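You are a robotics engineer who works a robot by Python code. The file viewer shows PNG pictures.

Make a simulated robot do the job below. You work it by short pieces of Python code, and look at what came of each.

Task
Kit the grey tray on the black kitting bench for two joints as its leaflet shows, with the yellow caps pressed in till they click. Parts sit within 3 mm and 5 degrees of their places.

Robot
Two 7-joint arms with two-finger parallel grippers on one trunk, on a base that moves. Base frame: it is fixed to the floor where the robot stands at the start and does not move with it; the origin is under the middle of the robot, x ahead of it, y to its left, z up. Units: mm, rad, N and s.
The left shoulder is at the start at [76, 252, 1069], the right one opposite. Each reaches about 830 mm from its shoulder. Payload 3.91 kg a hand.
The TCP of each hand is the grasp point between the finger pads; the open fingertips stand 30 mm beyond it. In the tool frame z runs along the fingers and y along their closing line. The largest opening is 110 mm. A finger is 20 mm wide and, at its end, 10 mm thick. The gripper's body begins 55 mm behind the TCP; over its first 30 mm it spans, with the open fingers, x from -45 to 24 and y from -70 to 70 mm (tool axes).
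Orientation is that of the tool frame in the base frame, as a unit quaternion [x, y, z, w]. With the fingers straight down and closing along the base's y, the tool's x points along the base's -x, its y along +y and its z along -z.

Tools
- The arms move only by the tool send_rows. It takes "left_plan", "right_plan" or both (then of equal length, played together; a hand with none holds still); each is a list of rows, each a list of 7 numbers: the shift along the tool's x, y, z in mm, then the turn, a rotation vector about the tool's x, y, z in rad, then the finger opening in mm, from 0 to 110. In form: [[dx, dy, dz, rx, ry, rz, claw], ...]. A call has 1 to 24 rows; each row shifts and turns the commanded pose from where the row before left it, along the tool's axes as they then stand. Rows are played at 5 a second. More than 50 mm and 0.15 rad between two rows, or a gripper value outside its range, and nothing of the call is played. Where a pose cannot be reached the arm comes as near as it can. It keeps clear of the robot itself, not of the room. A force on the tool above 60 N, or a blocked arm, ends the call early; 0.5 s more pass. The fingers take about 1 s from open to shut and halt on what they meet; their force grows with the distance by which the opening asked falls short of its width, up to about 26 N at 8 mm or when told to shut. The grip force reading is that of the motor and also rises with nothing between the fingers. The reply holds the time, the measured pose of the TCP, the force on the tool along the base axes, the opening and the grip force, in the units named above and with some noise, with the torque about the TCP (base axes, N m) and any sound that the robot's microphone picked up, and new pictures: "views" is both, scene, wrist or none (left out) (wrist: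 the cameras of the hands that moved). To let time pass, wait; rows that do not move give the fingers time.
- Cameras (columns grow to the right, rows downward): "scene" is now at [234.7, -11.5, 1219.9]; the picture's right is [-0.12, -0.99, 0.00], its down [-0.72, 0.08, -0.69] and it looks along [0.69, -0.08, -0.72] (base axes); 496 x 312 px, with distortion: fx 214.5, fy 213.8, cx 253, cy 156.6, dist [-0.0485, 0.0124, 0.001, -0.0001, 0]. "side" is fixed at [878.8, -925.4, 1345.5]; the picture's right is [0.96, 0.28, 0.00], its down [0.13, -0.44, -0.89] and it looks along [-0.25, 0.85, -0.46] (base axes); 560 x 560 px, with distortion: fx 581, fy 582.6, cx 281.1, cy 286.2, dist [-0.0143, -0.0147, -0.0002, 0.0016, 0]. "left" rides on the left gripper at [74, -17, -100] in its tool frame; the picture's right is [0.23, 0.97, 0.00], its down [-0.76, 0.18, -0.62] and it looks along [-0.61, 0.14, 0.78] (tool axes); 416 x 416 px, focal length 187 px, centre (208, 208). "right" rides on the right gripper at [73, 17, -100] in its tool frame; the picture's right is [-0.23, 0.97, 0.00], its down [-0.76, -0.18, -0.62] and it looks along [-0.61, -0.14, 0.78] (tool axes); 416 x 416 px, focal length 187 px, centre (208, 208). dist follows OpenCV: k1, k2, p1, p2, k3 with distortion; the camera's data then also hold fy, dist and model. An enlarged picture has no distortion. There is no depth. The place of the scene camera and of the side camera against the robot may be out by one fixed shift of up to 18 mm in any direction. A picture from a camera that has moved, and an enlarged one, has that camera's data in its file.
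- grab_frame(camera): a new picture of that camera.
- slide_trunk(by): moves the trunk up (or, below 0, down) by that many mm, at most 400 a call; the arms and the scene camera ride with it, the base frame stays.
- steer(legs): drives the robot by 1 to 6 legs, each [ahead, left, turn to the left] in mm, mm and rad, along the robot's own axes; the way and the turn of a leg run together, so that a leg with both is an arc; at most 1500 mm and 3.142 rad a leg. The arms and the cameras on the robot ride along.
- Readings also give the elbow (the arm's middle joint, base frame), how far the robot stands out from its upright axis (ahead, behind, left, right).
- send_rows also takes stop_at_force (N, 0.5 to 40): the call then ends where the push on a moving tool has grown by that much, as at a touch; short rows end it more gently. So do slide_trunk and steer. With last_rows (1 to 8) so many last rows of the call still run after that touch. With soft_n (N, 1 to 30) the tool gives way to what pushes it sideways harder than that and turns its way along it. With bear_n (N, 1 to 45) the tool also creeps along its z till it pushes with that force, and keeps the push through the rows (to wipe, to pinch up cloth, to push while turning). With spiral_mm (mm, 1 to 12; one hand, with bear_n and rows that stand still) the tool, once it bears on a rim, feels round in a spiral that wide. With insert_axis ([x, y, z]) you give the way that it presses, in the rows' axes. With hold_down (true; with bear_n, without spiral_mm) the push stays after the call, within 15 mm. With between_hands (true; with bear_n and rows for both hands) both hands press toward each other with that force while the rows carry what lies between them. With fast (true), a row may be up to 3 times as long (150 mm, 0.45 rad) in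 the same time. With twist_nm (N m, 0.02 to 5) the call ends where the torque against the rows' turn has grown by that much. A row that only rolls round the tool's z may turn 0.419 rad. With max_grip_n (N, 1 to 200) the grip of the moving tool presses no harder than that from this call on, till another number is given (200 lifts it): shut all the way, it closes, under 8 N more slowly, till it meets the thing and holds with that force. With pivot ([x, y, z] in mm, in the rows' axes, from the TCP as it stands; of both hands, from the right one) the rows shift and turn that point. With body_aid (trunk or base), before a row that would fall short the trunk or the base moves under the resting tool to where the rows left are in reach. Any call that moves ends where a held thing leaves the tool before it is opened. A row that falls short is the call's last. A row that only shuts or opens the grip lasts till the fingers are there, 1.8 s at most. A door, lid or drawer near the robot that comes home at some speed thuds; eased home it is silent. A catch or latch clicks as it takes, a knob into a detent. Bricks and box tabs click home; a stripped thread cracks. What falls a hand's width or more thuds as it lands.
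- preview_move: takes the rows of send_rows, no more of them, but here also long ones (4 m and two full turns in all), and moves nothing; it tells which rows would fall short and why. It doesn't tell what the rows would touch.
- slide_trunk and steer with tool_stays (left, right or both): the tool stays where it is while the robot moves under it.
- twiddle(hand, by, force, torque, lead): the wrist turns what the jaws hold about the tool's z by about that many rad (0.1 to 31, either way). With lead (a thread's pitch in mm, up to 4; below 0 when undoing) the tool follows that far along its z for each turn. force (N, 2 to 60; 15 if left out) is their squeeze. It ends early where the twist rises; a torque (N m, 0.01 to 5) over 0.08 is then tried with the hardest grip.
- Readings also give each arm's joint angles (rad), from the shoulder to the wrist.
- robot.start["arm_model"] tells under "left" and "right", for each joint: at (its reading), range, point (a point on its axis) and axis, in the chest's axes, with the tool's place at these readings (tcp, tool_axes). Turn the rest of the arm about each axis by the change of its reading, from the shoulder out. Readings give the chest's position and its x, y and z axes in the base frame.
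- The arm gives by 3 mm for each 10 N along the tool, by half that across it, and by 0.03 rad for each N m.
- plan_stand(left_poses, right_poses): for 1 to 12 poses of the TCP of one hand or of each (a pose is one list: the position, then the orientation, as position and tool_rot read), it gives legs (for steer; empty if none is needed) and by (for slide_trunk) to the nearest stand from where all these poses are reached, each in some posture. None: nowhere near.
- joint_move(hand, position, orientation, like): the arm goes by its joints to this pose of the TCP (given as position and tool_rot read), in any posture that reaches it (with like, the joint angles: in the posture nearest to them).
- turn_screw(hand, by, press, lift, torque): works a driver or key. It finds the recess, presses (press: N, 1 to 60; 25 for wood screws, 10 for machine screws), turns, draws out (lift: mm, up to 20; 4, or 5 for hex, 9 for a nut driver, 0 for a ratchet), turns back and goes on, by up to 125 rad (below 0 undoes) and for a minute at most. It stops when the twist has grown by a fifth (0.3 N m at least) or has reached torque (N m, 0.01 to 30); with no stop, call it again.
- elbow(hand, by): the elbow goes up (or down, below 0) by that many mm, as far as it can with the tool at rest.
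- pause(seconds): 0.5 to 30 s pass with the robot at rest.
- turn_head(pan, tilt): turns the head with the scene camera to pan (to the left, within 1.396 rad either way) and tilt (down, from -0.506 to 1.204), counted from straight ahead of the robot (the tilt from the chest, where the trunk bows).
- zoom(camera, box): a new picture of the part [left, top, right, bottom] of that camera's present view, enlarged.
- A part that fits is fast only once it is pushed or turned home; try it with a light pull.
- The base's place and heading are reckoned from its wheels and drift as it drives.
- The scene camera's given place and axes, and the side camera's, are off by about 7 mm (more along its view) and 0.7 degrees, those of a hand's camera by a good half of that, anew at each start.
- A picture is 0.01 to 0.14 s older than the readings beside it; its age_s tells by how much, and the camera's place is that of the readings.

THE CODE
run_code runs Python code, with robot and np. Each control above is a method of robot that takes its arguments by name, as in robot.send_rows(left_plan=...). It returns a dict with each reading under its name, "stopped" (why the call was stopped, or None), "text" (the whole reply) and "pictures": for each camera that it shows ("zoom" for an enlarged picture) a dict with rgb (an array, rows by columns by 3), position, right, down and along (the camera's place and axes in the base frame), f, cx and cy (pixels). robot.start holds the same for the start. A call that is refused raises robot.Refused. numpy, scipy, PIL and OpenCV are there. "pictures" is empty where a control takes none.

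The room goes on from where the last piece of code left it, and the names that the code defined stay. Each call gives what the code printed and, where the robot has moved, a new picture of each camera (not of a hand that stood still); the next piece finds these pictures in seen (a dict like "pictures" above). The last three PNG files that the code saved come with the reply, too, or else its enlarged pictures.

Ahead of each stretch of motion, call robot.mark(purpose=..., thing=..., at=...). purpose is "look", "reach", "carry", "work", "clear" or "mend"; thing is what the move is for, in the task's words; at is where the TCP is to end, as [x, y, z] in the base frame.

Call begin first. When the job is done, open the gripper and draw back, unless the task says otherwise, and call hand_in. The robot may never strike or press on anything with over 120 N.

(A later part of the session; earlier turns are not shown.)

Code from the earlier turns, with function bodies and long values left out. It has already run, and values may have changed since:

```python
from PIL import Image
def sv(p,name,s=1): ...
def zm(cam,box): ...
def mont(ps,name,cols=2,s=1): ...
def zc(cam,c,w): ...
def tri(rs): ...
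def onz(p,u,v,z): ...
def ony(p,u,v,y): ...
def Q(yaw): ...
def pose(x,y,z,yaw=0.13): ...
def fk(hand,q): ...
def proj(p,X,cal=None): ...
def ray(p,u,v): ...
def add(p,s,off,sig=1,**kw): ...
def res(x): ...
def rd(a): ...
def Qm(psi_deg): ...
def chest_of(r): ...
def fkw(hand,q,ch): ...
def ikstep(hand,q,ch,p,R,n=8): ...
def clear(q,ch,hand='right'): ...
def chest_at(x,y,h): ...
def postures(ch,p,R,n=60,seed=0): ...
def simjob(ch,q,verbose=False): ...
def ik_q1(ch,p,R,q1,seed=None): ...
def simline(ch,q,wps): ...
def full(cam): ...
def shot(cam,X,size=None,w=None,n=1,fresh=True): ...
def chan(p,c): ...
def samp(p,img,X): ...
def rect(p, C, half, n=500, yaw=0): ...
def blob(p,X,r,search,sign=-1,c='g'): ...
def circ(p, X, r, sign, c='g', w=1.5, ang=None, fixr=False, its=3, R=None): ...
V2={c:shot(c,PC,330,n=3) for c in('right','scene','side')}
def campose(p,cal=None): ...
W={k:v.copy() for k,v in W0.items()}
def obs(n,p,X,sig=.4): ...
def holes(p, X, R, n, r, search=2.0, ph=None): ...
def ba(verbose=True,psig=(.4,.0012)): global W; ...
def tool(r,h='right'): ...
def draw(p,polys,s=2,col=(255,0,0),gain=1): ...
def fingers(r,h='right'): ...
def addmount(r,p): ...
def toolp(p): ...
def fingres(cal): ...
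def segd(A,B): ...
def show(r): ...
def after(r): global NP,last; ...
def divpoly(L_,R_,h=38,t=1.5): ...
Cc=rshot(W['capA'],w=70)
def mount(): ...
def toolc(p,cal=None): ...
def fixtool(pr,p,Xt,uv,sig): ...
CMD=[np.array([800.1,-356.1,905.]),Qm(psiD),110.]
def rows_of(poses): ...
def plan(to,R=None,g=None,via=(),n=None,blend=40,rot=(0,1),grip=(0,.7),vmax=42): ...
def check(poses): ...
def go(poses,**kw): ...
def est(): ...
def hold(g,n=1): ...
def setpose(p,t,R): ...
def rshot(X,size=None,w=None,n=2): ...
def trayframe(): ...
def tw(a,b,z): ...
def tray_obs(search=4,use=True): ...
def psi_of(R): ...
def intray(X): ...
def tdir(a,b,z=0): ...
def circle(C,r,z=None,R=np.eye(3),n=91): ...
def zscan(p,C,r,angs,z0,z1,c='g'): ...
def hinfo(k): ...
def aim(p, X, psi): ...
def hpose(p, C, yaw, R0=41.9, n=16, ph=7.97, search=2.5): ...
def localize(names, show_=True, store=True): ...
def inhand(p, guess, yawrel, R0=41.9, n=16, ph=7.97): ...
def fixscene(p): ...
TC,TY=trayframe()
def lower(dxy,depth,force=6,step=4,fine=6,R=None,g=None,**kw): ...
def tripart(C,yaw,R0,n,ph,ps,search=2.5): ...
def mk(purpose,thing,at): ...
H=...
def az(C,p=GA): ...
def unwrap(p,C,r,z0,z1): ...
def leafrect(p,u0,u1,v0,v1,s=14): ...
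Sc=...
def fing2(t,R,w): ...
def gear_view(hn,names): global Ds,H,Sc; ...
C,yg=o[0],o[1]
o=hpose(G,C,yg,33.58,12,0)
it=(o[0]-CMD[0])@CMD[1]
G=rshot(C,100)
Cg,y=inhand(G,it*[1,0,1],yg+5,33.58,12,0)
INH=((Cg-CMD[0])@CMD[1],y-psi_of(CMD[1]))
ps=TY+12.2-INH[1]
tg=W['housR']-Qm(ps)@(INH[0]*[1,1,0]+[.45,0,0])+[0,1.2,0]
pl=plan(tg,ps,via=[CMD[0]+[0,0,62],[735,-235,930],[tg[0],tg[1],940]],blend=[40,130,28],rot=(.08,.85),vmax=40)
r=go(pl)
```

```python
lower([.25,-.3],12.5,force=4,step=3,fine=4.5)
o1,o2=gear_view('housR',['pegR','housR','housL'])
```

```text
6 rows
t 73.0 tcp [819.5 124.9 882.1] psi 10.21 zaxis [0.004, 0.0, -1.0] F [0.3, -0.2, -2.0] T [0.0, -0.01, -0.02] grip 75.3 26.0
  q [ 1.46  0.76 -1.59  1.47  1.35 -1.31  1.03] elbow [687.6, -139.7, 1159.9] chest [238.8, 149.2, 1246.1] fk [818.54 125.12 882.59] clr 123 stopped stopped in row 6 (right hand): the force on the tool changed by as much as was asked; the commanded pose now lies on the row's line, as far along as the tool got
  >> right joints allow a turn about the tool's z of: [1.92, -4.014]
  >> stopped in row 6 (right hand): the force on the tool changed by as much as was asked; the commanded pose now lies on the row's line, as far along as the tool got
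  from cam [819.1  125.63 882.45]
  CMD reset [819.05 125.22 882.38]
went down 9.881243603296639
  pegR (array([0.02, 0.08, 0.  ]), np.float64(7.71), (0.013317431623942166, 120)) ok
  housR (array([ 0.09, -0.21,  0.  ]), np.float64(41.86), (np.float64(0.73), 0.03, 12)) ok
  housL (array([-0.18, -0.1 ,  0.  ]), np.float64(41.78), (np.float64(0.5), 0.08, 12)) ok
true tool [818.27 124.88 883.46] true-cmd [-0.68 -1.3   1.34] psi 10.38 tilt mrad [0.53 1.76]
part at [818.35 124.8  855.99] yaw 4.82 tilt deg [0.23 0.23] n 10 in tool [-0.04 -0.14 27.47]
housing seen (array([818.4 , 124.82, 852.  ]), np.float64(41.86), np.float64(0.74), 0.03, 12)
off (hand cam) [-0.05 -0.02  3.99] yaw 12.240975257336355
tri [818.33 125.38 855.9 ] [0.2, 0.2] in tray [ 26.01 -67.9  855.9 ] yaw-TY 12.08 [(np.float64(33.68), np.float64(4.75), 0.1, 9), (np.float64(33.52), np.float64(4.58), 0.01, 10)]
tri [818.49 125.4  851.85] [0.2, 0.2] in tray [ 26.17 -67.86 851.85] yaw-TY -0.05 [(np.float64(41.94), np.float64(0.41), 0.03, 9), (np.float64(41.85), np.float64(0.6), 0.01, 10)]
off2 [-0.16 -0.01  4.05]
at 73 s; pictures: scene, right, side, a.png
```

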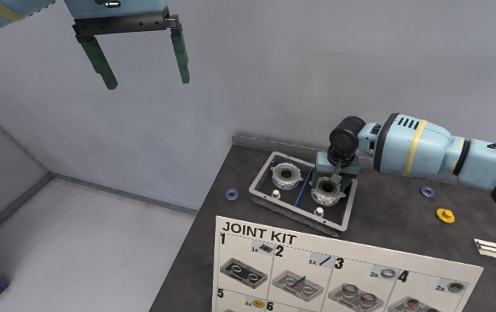

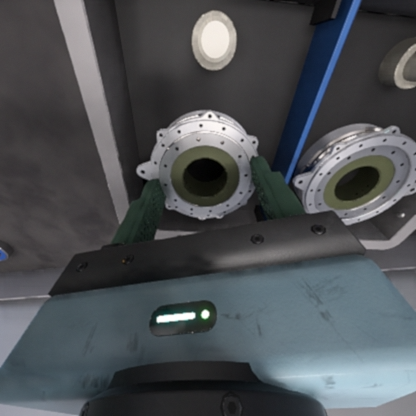

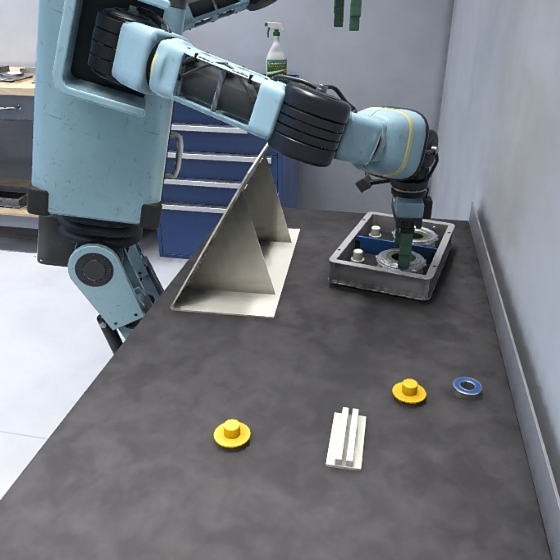

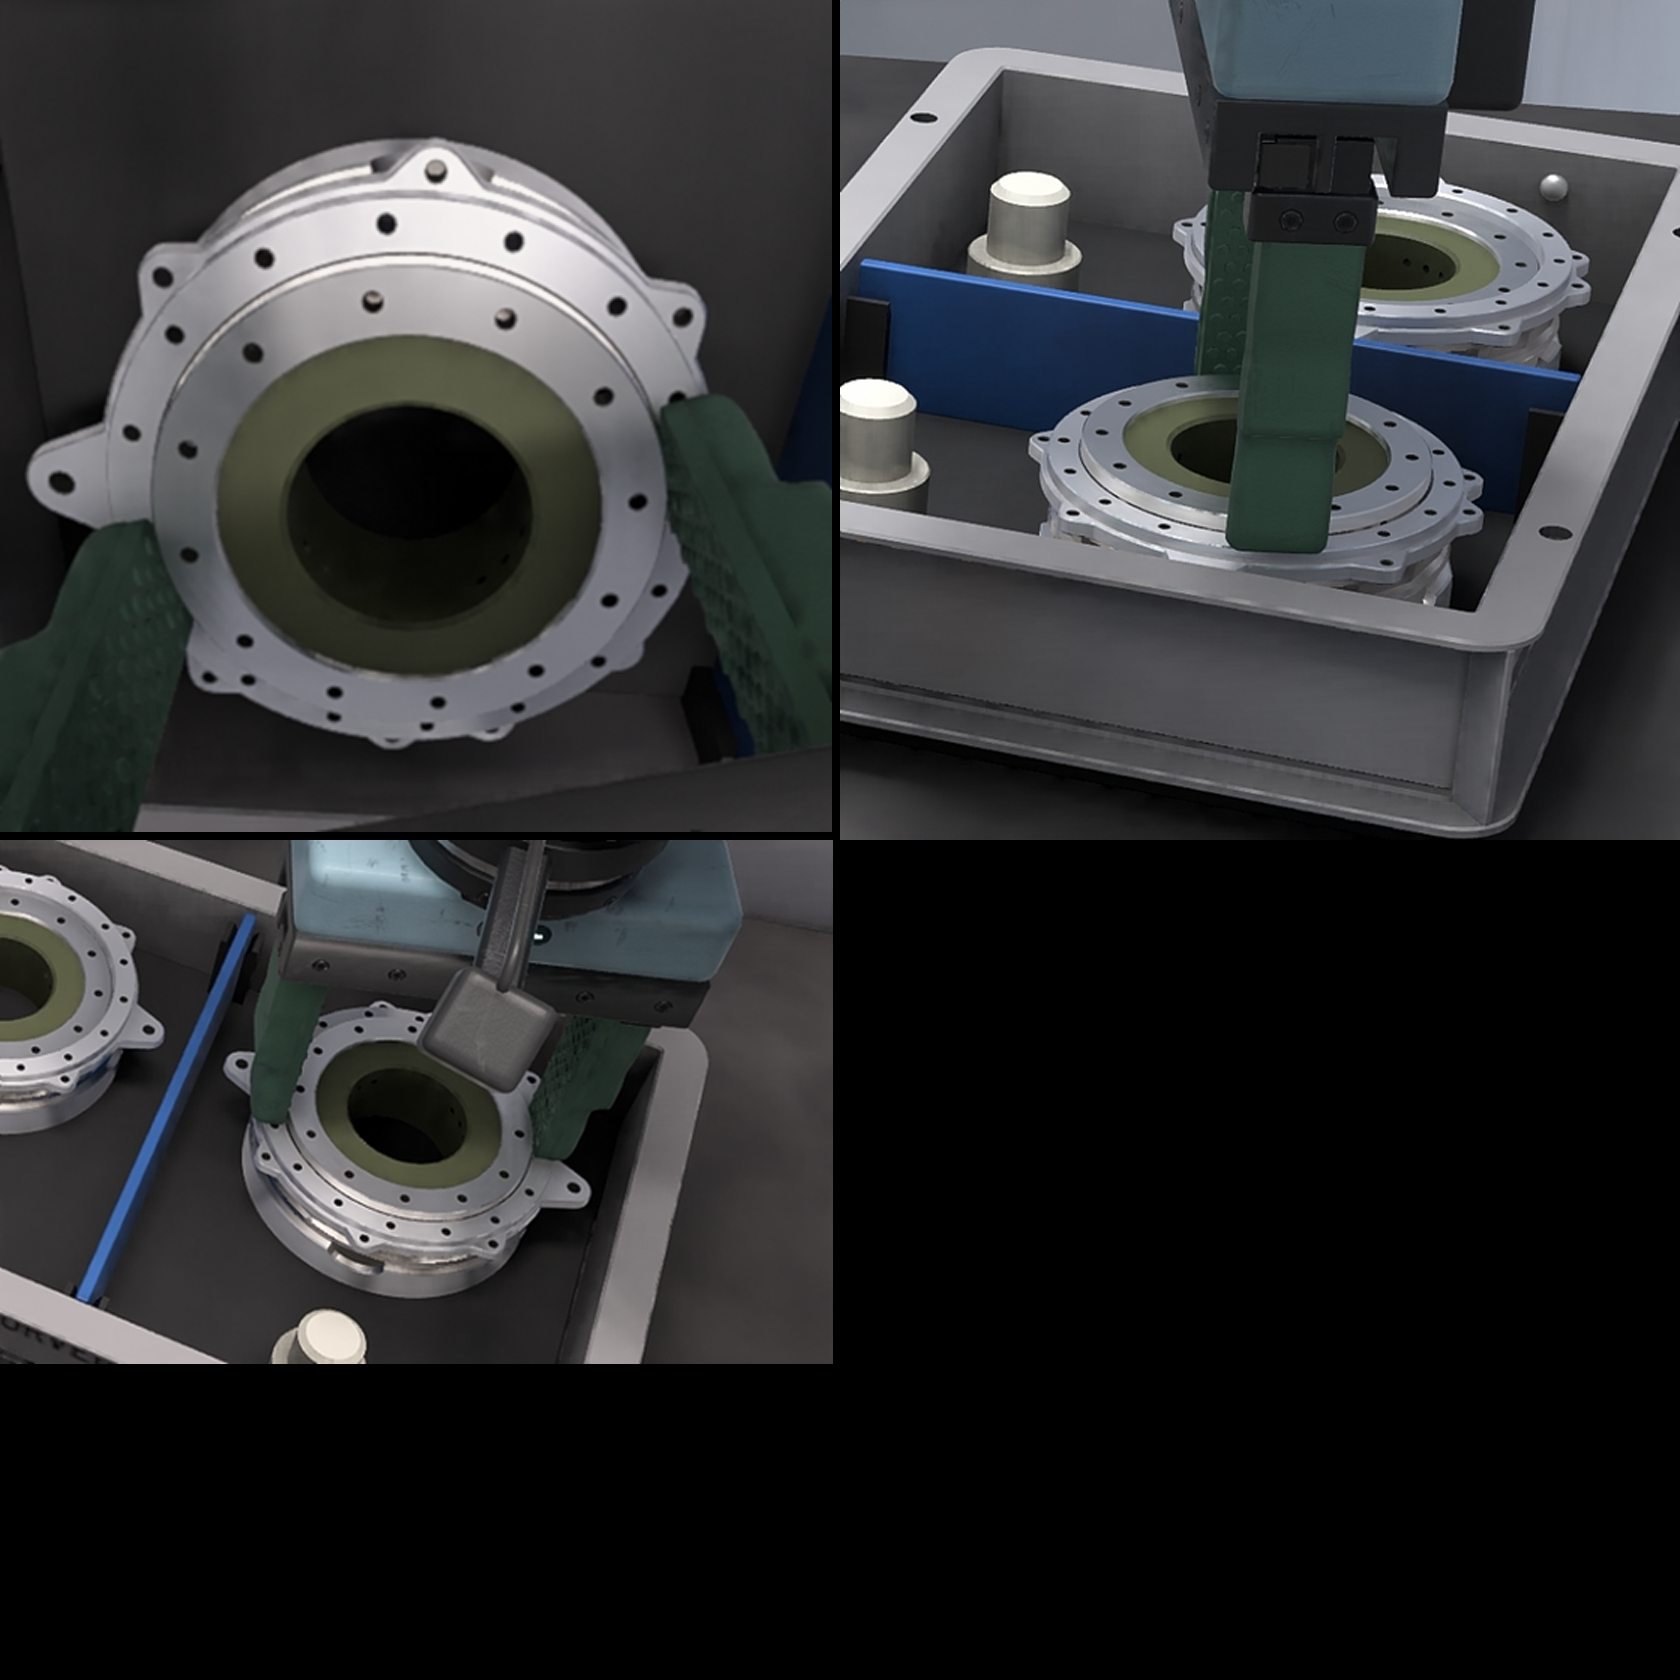

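```python
mk('clear','second green insert',CMD[0])
go(hold(80))
INH=(INH[0]+[0,0,7],INH[1])
o1,o2=gear_view('housR',['pegR','housR','housL'])
Image.fromarray(draw(H,[],1.5)).save('a.png')
CA=shot('side',W['capA']-[0,0,10],w=94,n=3);CB=shot('side',W['capB']-[0,0,10],w=94,n=3)
for p,n in((CA,'capA'),(CB,'capB'),(Cc,'capA'),(V2['right'],'capB'),(V2['scene'],'capB')):
    a=az(W[n],p);o=circ(p,np.r_[W[n][:2],809.5],23.5,-1,'y',w=2,ang=np.r_[a+np.arange(90,140,2),a-np.arange(90,140,2)]);print(n,p['cam'],o)
    if p['cam']=='side':
        print('  disc',zscan(p,o[0],23.5,a+np.arange(-15,16),800,815),'plug',zscan(p,o[0],17.5,a+np.arange(-15,16),795,806),'knob',zscan(p,o[0],11,a+np.arange(-15,16),805,830), 'top',zscan(p,o[0],10.3,a+180+np.arange(-15,16),815,830))
mont([draw(CA,[],3,gain=1.3)[480:1200,440:1240],draw(CB,[],3,gain=1.3)[480:1200,440:1240]],'b.png',2)
```

```text
t 73.5 tcp [819.6 125.1 882.3] psi 10.21 zaxis [0.006, 0.001, -1.0] F [-0.7, -0.3, 0.1] T [0.02, -0.01, 0.0] grip 80.4 0.1
  q [ 1.46  0.76 -1.58  1.47  1.35 -1.31  1.03] elbow [686.5, -141.4, 1158.3] chest [238.6, 149.3, 1246.2] fk [818.73 125.76 883.55] clr 123 stopped None
  >> right_mean force: [-0.3, -0.4, -0.64]
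  >> right joints allow a turn about the tool's z of: [1.92, -4.014]
  from cam [819.14 125.77 882.67]
  pegR (array([0.01, 0.08, 0.  ]), np.float64(7.72), (0.013861693502923877, 120)) ok
  housR (array([ 0.09, -0.2 ,  0.  ]), np.float64(41.85), (np.float64(0.74), 0.04, 13)) ok
  housL (array([-0.18, -0.09,  0.  ]), np.float64(41.75), (np.float64(0.48), 0.09, 13)) ok
true tool [818.41 125.07 883.94] true-cmd [-0.55 -1.11  1.82] psi 10.38 tilt mrad [0.87 2.12]
part at [818.42 124.76 848.95] yaw 4.74 tilt deg [0.   0.36] n 10 in tool [ 0.09 -0.37 35.  ]
housing seen (array([818.41, 124.82, 852.  ]), np.float64(41.84), np.float64(0.74), 0.05, 13)
off (hand cam) [ 0.   -0.05 -3.05] yaw 12.15886991516315
tri [818.45 125.43 848.85] [0.3, 0.3] in tray [ 26.13 -67.83 848.85] yaw-TY 11.94 [(np.float64(33.55), np.float64(4.45), 0.04, 7), (np.float64(33.49), np.float64(4.6), 0.01, 11)]
tri [818.51 125.5  851.84] [0.3, 0.3] in tray [ 26.18 -67.76 851.84] yaw-TY -0.05 [(np.float64(41.93), np.float64(0.43), 0.04, 12), (np.float64(41.8), np.float64(0.58), 0.02, 10)]
off2 [-0.06 -0.07 -2.99]
capA side (array([ 651.66, -393.84,  809.5 ]), np.float64(23.99857668294321), 0.027656535640888436, 50)
  disc [(807.0, 9.3), (809.0, 19.5)] plug [(801.4, 9.0), (803.4, 18.9)] knob [(810.0, -8.5), (824.2, 4.1), (825.6, 4.6), (826.9, -1.9)] top [(825.0, -16.5)]
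capB side (array([ 867.98, -241.18,  809.5 ]), np.float64(23.948890320073676), 0.03567467019907333, 50)
  disc [(804.7, 2.9), (807.1, 8.9), (809.1, 18.1)] plug [(799.9, 3.1), (802.3, 8.8), (804.4, 17.9)] knob [(810.0, -7.5), (825.3, 4.5), (826.6, -2.1)] top [(825.0, -17.2)]
capA right (array([ 651.51, -393.72,  809.5 ]), np.float64(23.838493785134546), 0.02567870351584567, 37)
capB right (array([ 868.05, -241.07,  809.5 ]), np.float64(24.209968621068104), 0.1043810973694157, 45)
capB scene (array([ 868.37, -241.64,  809.5 ]), np.float64(23.932289991378997), 0.15289334901313012, 34)
at 74 s; pictures: scene, right, side, a.png, b.png
```

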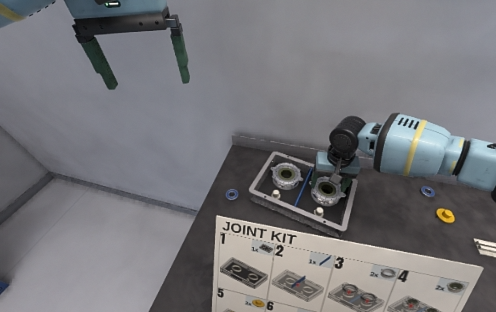

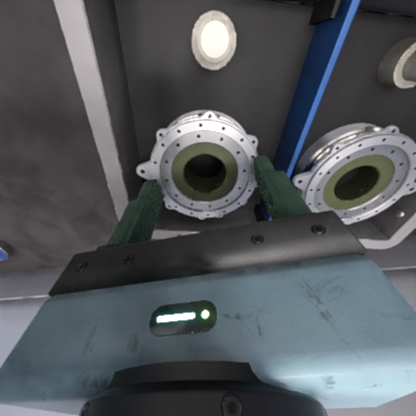

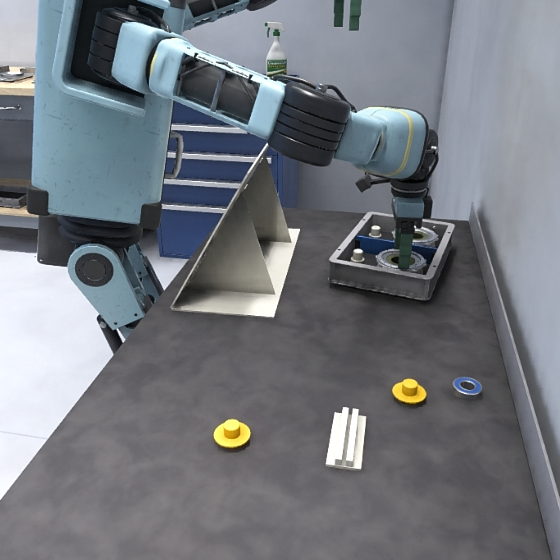

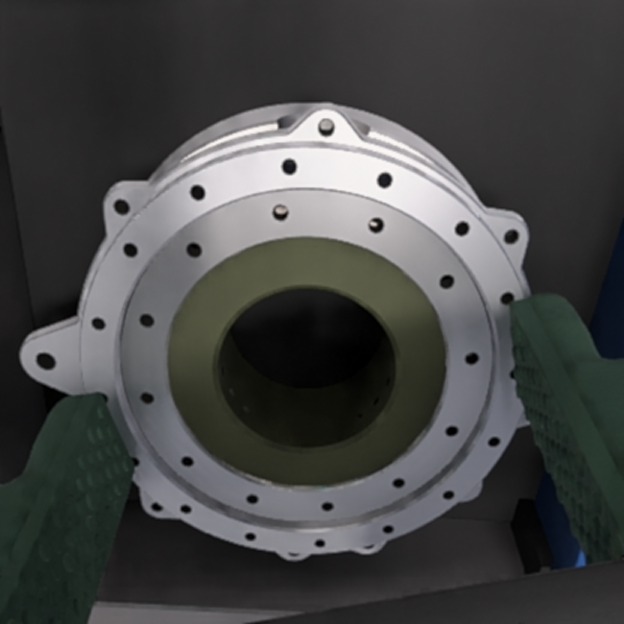

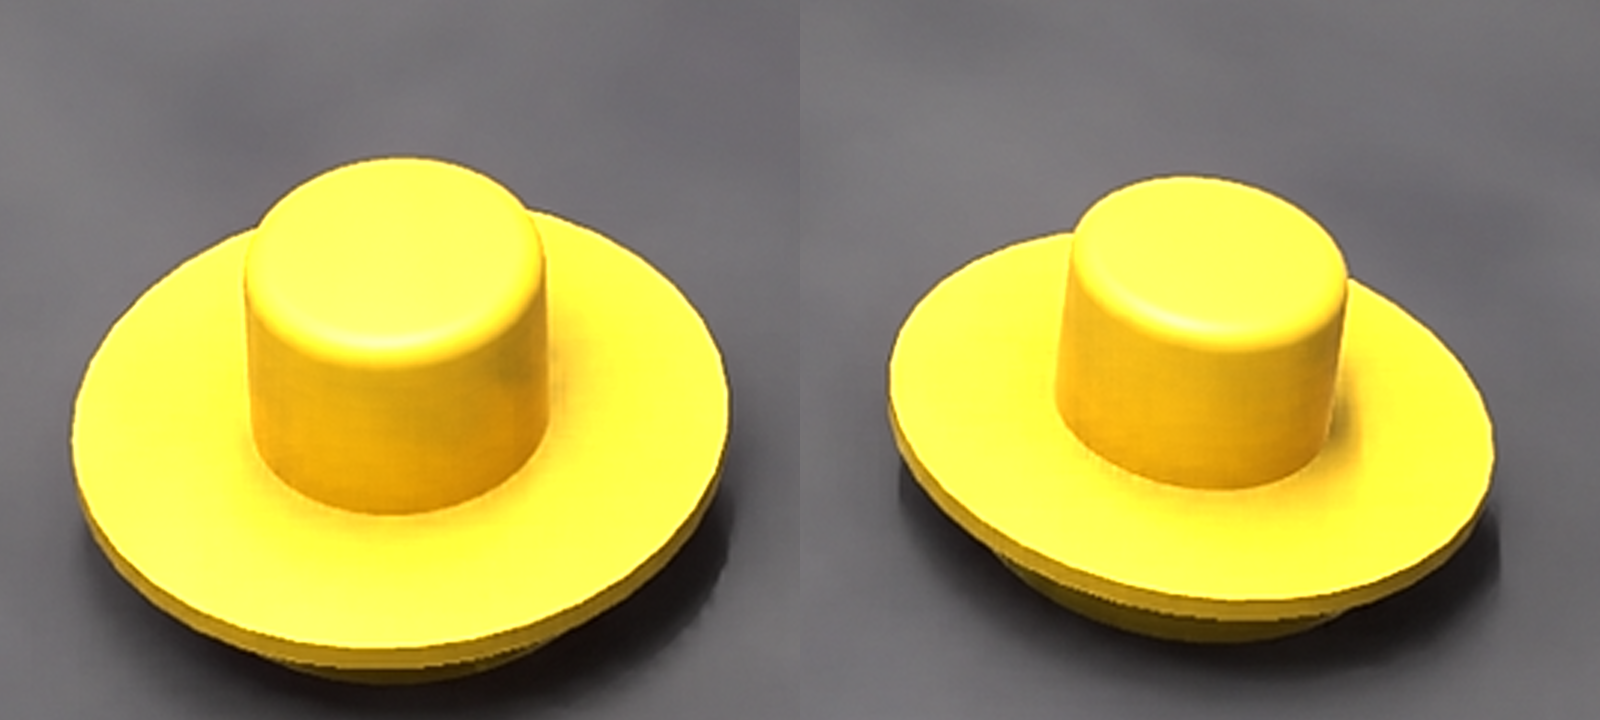

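```python
W['discA']=np.array([651.6,-393.8,809.6]);W['discB']=np.array([868.0,-241.2,809.6])
def cpose(p,C,r0,c,sign,ang=None,w=3):
    C=np.array(C,float)
    for i in range(2):
        o=circ(p,C,r0,sign,c,w=w if i==0 else 1,ang=ang);cc,_=campose(p);C=cc+(o[0]-cc)*r0/o[1]
    return C,o[2:]
def cappose(C):
    global G
    G=rshot(C,70);a=az(C,G);o=cpose(G,C,24,'y',-1,np.r_[a+np.arange(50,150,2),a-np.arange(50,150,2)])
    o2=circ(G,np.r_[o[0][:2],C[2]],24,-1,'y',w=1.5,ang=np.r_[a+np.arange(70,150,2),a-np.arange(70,150,2)])
    print('cap',o,o[0]-C,'in tool',(o[0]-CMD[0])@CMD[1],'at known z',o2[0]-C,o2[1]);return o[0]
g=W['discB']
pl=plan([g[0],g[1],868],-8,38,via=[CMD[0]+[0,0,35],[g[0]-5,g[1]+35,900]],blend=[28,40],rot=(.1,.95),grip=(.1,.8),vmax=46)
if 'every row' in check(pl):
    mk('reach','first yellow cap',[g[0],g[1],841])
    go(pl)
    C=cappose(g)
    Image.fromarray(draw(G,[circle(C,24)])).save('a.png')
```

```text
12 rows; arm clr 127 hand clr 268 err 0.0 [ 1.32  1.33 -1.58  1.22  1.63 -1.11  0.48] every row is in reach
t 76.4 tcp [ 867.8 -241.6  868.8] psi -8.02 zaxis [0.002, 0.002, -1.0] F [-0.6, -1.1, 0.6] T [0.02, 0.01, 0.01] grip 38.1 0.0
  q [ 1.32  1.34 -1.58  1.23  1.63 -1.1   0.48] elbow [599.8, -305.2, 1196.1] chest [238.7, 148.9, 1247.3] fk [ 867.45 -241.47  869.54] clr 206 stopped None
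  >> right joints allow a turn about the tool's z of: [2.443, -3.491]
  from cam [ 867.5  -241.97  868.72]
cap (array([ 869.73, -240.92,  807.95]), (0.024505298133846054, 84)) [ 1.73  0.28 -1.65] in tool [-1.67  0.52 60.05] at known z [1.05 0.54 0.  ] 23.741743340496868
at 76 s; pictures: scene, right, side, a.png
```

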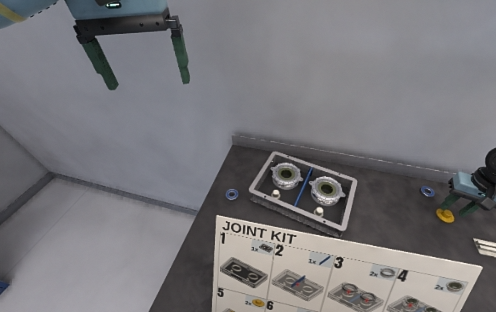

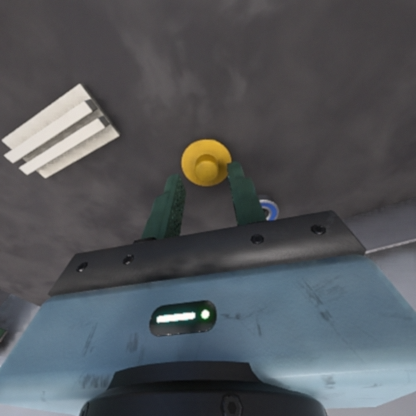

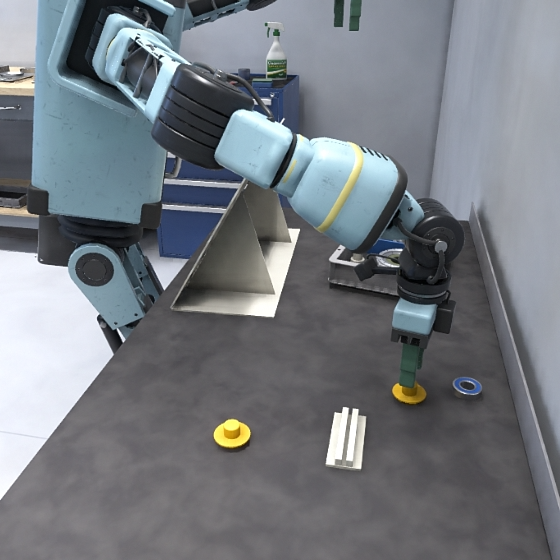

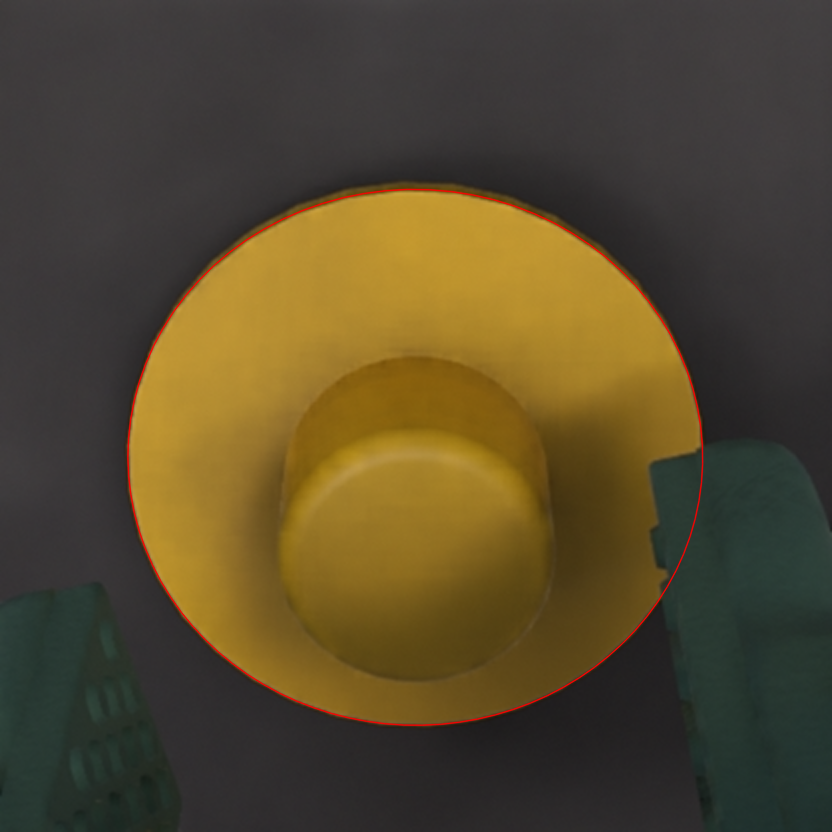

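```python
go(plan(C+[-.2,0,32],None,31))
r=go(hold(0))
C=cappose(C);INC=(C-CMD[0])@CMD[1]
Ds=shot('side',g,w=94,n=2)
mont([draw(G,[circle(C,24)]),draw(Ds,[],3,gain=1.3)[400:1232,424:1256]],'a.png',2)
```

```text
t 77.7 tcp [ 869.3 -241.1  839.7] psi -8.02 zaxis [0.0, 0.002, -1.0] F [-0.1, -0.4, 1.2] T [-0.03, 0.01, -0.02] grip 30.1 0.1
  q [ 1.26  1.28 -1.58  1.15  1.65 -1.05  0.45] elbow [607.3, -297.6, 1180.7] chest [238.6, 149.0, 1247.3] fk [ 869.96 -240.66  840.87] clr 195 stopped None
  >> right joints allow a turn about the tool's z of: [2.443, -3.316]
  from cam [ 870.22 -241.12  840.94]
t 78.3 tcp [ 869.3 -241.1  839.7] psi -8.02 zaxis [0.0, 0.002, -1.0] F [0.0, 0.0, -0.5] T [-0.01, 0.0, 0.0] grip 20.5 26.2
  q [ 1.26  1.28 -1.58  1.15  1.65 -1.05  0.45] elbow [607.3, -297.6, 1180.7] chest [238.7, 148.9, 1247.3] fk [ 869.73 -241.65  841.19] clr 196 stopped None
  >> right_mean force: [-0.32, -0.16, 0.09]
  >> right joints allow a turn about the tool's z of: [2.443, -3.316]
  from cam [ 870.21 -241.24  840.93]
cap (array([ 868.68, -240.94,  807.83]), (0.02471475649966237, 45)) [-1.05 -0.02 -0.13] in tool [ 0.84 -0.14 32.13] at known z [-0.88 -0.1   0.  ] 24.011827953927714
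at 78 s; pictures: scene, right, side, a.png
```

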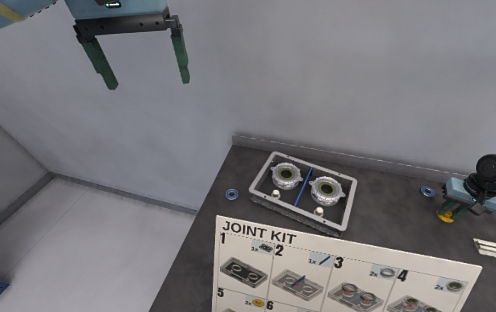

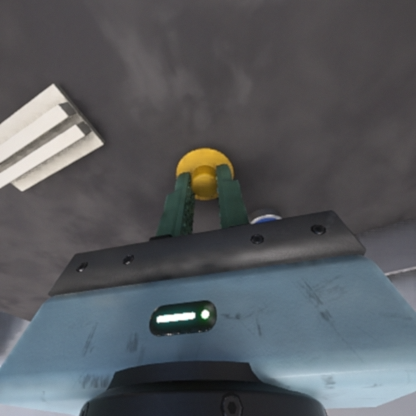

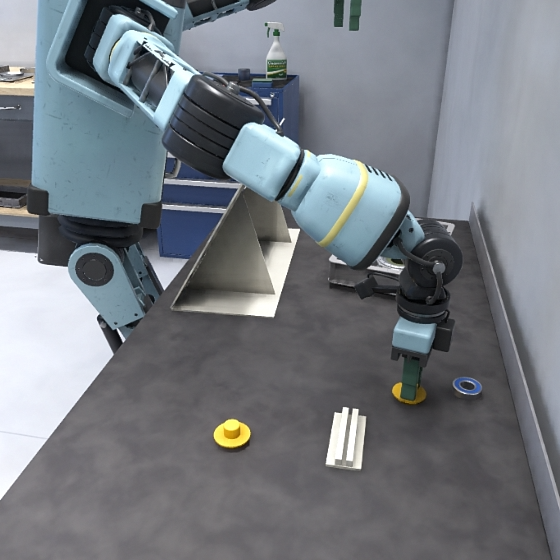

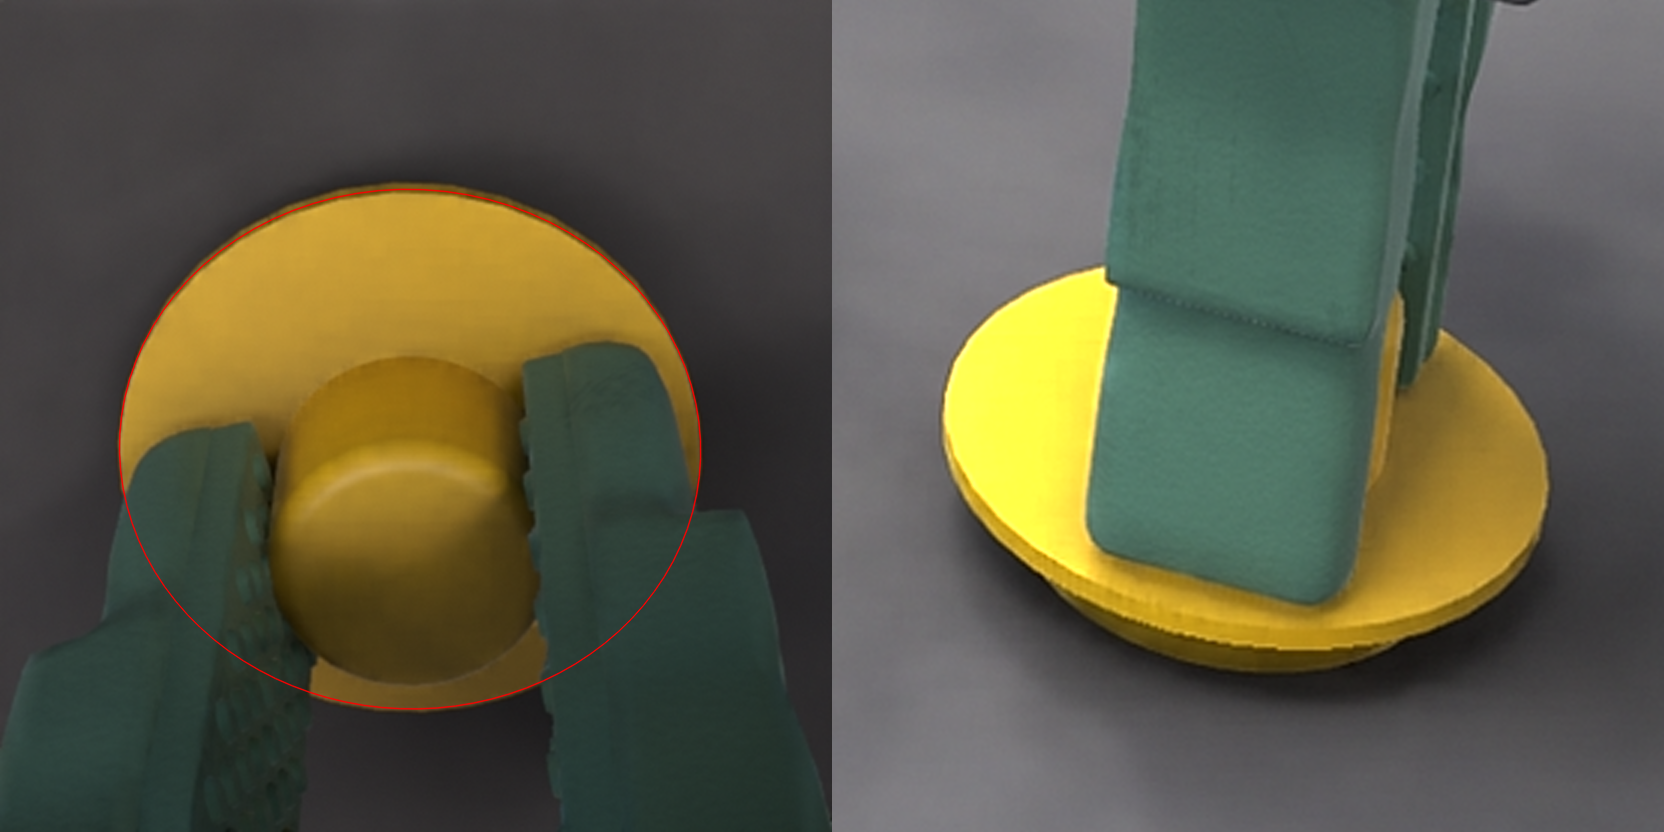

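```python
def cap_inhand():
    global G
    G=rshot(CMD[0]+[0,0,-32],70,n=3);t,R=toolc(G);C=t+R@[0,0,32];a=az(C,G)
    o=cpose(G,C,24,'y',-1,np.r_[a+np.arange(-80,81,2),a+180+np.arange(-24,25,1.)],w=2)
    print('cap in tool',(o[0]-t)@R,o[1]);return o[0],(o[0]-t)@R
_,INC=cap_inhand()
W['gL']=tw(25.8,68.6,849);W['gR']=tw(26.0,-68.3,849)
ps=15
tg=W['gL']-Qm(ps)@(INC*[1,1,0])+[.4,1.1,0];tg[2]=893
pl=plan(tg,ps,via=[CMD[0]+[0,0,70],[tg[0],tg[1],928]],blend=[60,30],rot=(.08,.85),vmax=44)
def cap_view(hn,gn,names):
    global H,Ds,Sc
    p,pics=localize(names,store=False)
    C,_=cap_inhand()
    H=rshot(W[gn],110,n=3)
    oh=holes(H,W[gn],33.5,12,1.3,1.2,ph=TY+12.1);print('gear seen',oh)
    print('off (hand cam)',C-oh[0])
    Ds=shot('side',W[hn]+[0,0,5],w=94,n=3);Sc=fixscene(shot('scene',W[hn]+[0,0,5],w=83,n=3))
    mont([draw(H,[circle(C,24)]),draw(Ds,[circle(C,24)],3)[424:1256,424:1256]],'a.png',2)
    return C-oh[0]
if 'every row' in check(pl):
    mk('carry','first yellow cap',[tg[0],tg[1],881])
    r=go(pl)
    o1=cap_view('housL','gL',['pegL','housR','housL'])
```

```text
cap in tool [ 1.74  0.11 30.47] (0.09288450538914894, 104)
16 rows; arm clr 117 hand clr 282 err 0.1 [ 1.5   0.33 -1.56  0.97  1.39 -1.36  0.87] every row is in reach
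t 82.0 tcp [836.8 262.4 894.1] psi 15.17 zaxis [0.002, 0.002, -1.0] F [-0.3, -0.4, -0.3] T [-0.01, 0.02, -0.01] grip 20.5 25.7
  q [ 1.5   0.33 -1.56  0.98  1.39 -1.36  0.88] elbow [684.4, 5.0, 1153.3] chest [239.9, 149.8, 1246.0] fk [838.74 262.99 893.43] clr 117 stopped None
  >> right joints allow a turn about the tool's z of: [2.094, -3.84]
  from cam [838.56 261.79 894.3 ]
  pegL (array([0.02, 0.04, 0.  ]), np.float64(7.67), (0.013509322818705094, 120)) ok
  housR (array([ 0.08, -0.1 ,  0.  ]), np.float64(41.86), (np.float64(0.73), 0.05, 12)) ok
  housL (array([-0.15, -0.07,  0.  ]), np.float64(41.71), (np.float64(0.52), 0.03, 12)) ok
true tool [836.63 260.87 893.92] true-cmd [-1.21 -1.34  0.92] psi 15.06 tilt mrad [-0.27  0.52]
cap in tool [ 1.58  0.04 31.02] (0.13770123849034377, 99)
gear seen (array([835.56, 260.69, 849.  ]), np.float64(33.4), np.float64(4.81), 0.02, 7)
off (hand cam) [-0.47 -0.18 13.91]
at 82 s; pictures: scene, right, side, a.png
```

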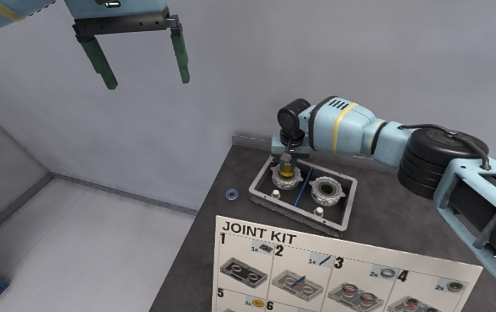

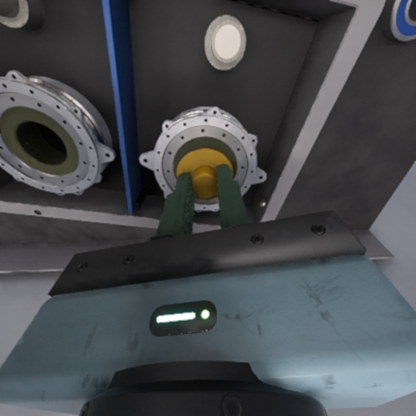

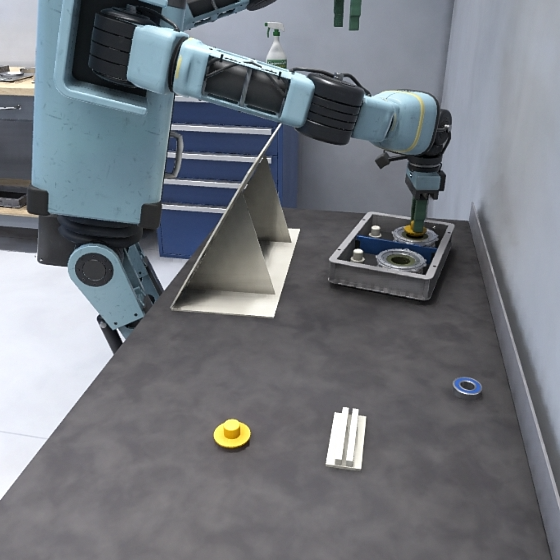

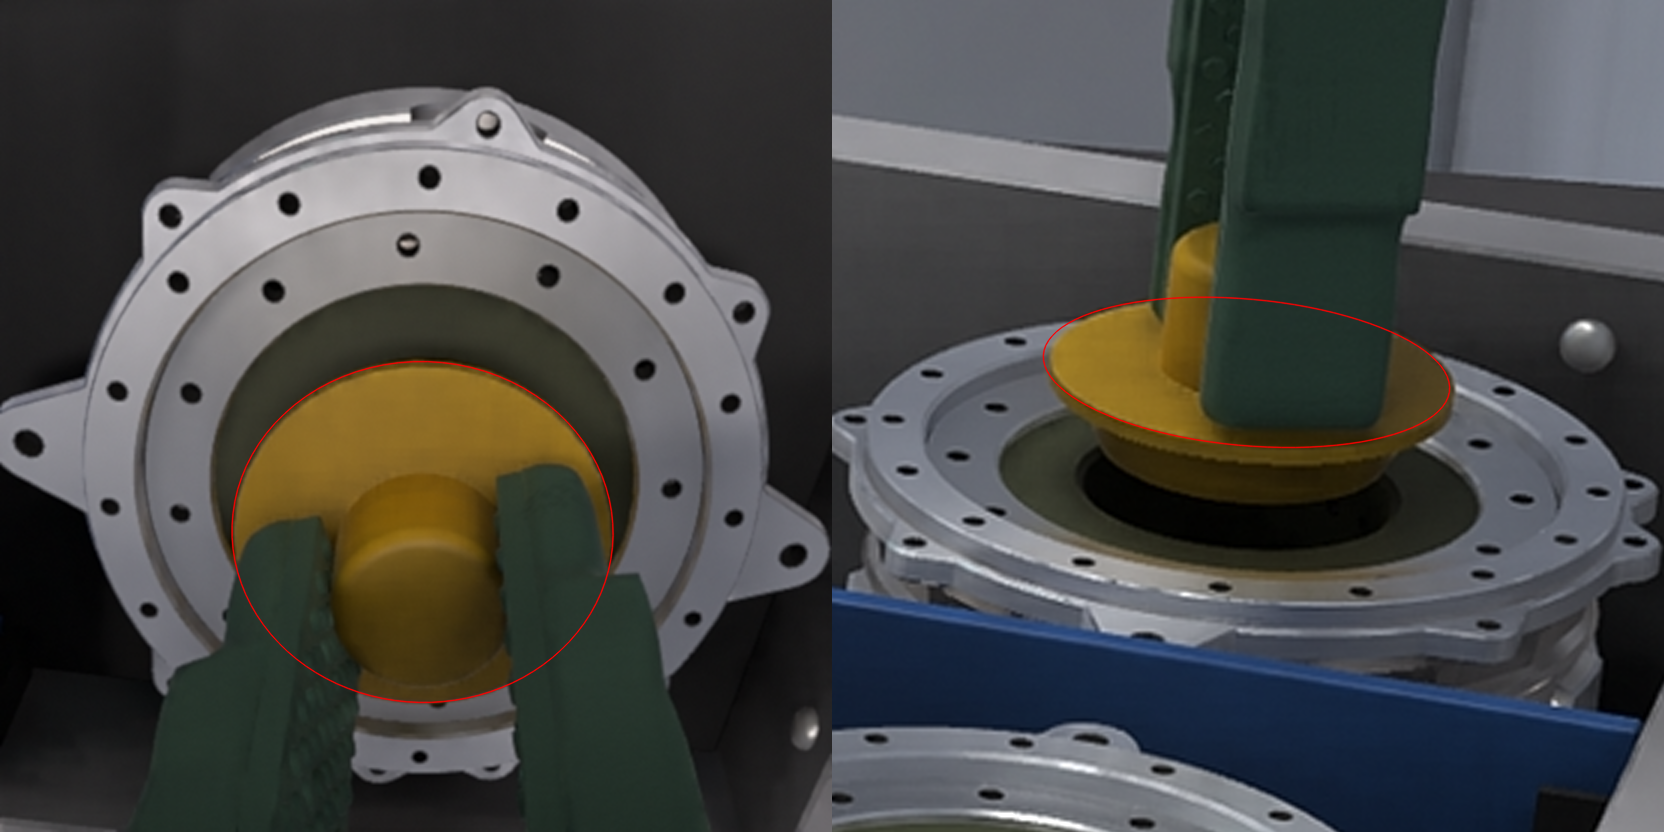

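```python
mk('work','first yellow cap',[CMD[0][0],CMD[0][1],880])
r=lower([.3,0],25,force=30,step=3,fine=17)
o1=cap_view('housL','gL',['pegL','housR','housL'])
```

```text
15 rows
t 85.1 tcp [837.9 262.3 881.4] psi 15.06 zaxis [0.002, 0.002, -1.0] F [-3.3, -4.9, 27.4] T [-0.21, 0.19, 0.0] grip 20.5 25.7
  q [ 1.48  0.31 -1.55  0.94  1.38 -1.34  0.85] elbow [680.5, 7.7, 1145.3] chest [236.3, 148.2, 1247.0] fk [837.37 261.96 882.18] clr 112 stopped None
  >> right joints allow a turn about the tool's z of: [2.094, -3.84]
  >> heard: snap
  from cam [839.02 260.1  881.26]
  pegL (array([-0.18,  0.  ,  0.  ]), np.float64(7.8), (0.12199984491164839, 77)) ok
  housR None BAD
  housL None BAD
true tool [835.76 263.37 868.13] true-cmd [-2.39  1.16  0.13] psi 15.00 tilt mrad [-1.5   0.77]
cap in tool [ 0.58 -0.19 32.2 ] (0.03504379517374012, 126)
gear seen None
Traceback (most recent call last):
  File "code59", line 4, in <module>
    o1=cap_view('housL','gL',['pegL','housR','housL'])
  File "code58", line 18, in cap_view
    print('off (hand cam)',C-oh[0])
                             ~~^^^
TypeError: 'NoneType' object is not subscriptable
at 85 s; pictures: scene, right, side, 571_zoom.png, 572_zoom.png, 573_zoom.png
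```

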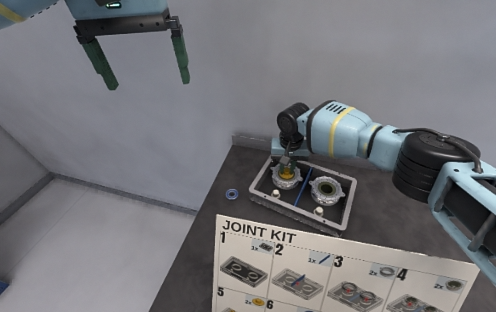

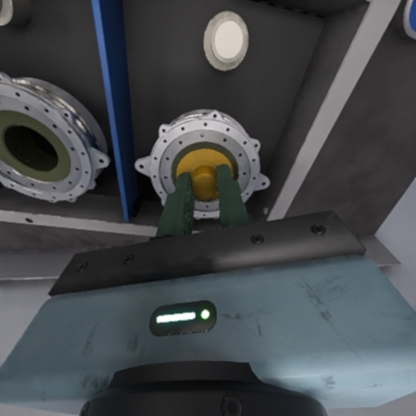

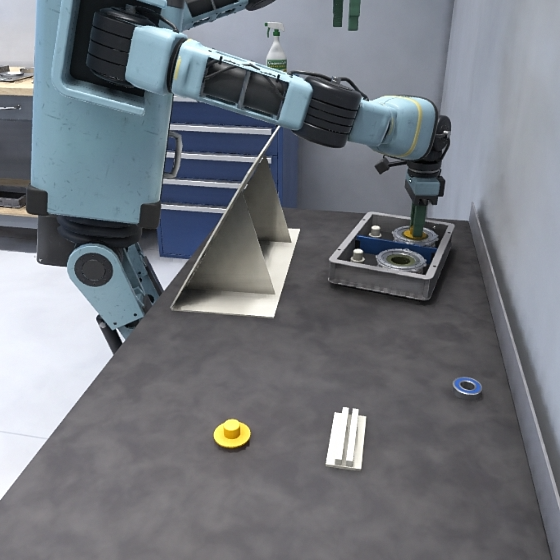

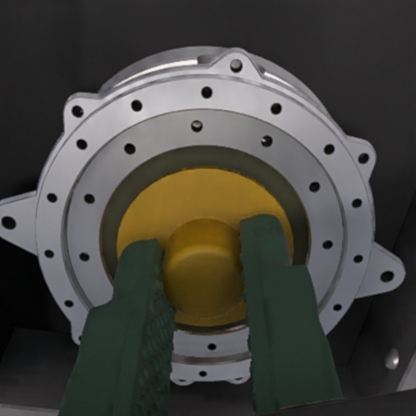

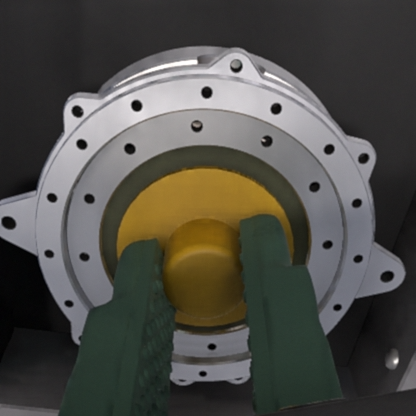

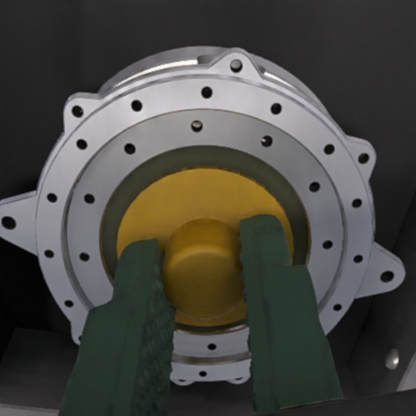

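```python
def pull(z):
    p0=CMD[0].copy();zs=p0[2]+(z-p0[2])*np.array([.4,.75,.92,1,1,1])
    return go([(np.r_[p0[:2],a],CMD[1].copy(),0.) for a in zs])
r=pull(882.8)
def cap_inhand():
    global G
    G=rshot(CMD[0]+[0,0,-32],70,n=3);t,R=toolc(G);C=t+R@[0.5,0,32];a=az(C,G)
    o=cpose(G,C,24,'R',-1,np.r_[a+np.arange(-80,81,2),a+180+np.arange(-24,25,1.)],w=1.2)
    print('cap in tool',(o[0]-t)@R,o[1]);return o[0],(o[0]-t)@R
o1=cap_view('housL','gL',['pegL','housR','housL'])
for n,R0,k,ph in(('gL',33.55,12,12.1),('housL',41.9,16,7.8)): print(n,holes(Ds,W[n],R0,k,1.3,3,ph=TY+ph))
```

```text
t 86.4 tcp [837.9 261.6 884.6] psi 15.17 zaxis [0.004, 0.003, -1.0] F [-0.3, -0.1, -1.6] T [-0.01, 0.01, -0.02] grip 20.5 26.5
  q [ 1.48  0.33 -1.55  0.96  1.38 -1.35  0.87] elbow [678.4, 4.9, 1147.2] chest [239.7, 148.8, 1247.1] fk [839.24 260.53 884.72] clr 114 stopped None
  >> right_mean force: [-0.33, 0.26, -1.97]
  >> right joints allow a turn about the tool's z of: [2.094, -3.84]
  from cam [837.85 261.17 884.81]
  pegL (array([0.02, 0.03, 0.  ]), np.float64(7.67), (0.014070247125002933, 120)) ok
  housR (array([ 0.08, -0.08,  0.  ]), np.float64(41.83), (np.float64(0.74), 0.05, 10)) ok
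  housL (array([-0.13, -0.05,  0.  ]), np.float64(41.68), (np.float64(0.53), 0.05, 12)) ok
true tool [837.03 261.12 883.85] true-cmd [-1.12 -1.09  1.05] psi 15.03 tilt mrad [-0.14  0.62]
cap in tool [ 0.54 -0.2  32.22] (0.024485446469665106, 127)
gear seen (array([836.79, 260.82, 849.  ]), np.float64(33.72), np.float64(4.77), 0.03, 8)
off (hand cam) [-0.24 -0.    2.62]
gL (array([833.43, 262.25, 849.  ]), np.float64(35.74), np.float64(7.87), 0.44, 4)
housL (array([836.02, 260.74, 852.  ]), np.float64(41.93), np.float64(0.3), 0.06, 14)
at 86 s; pictures: scene, side, a.png
```

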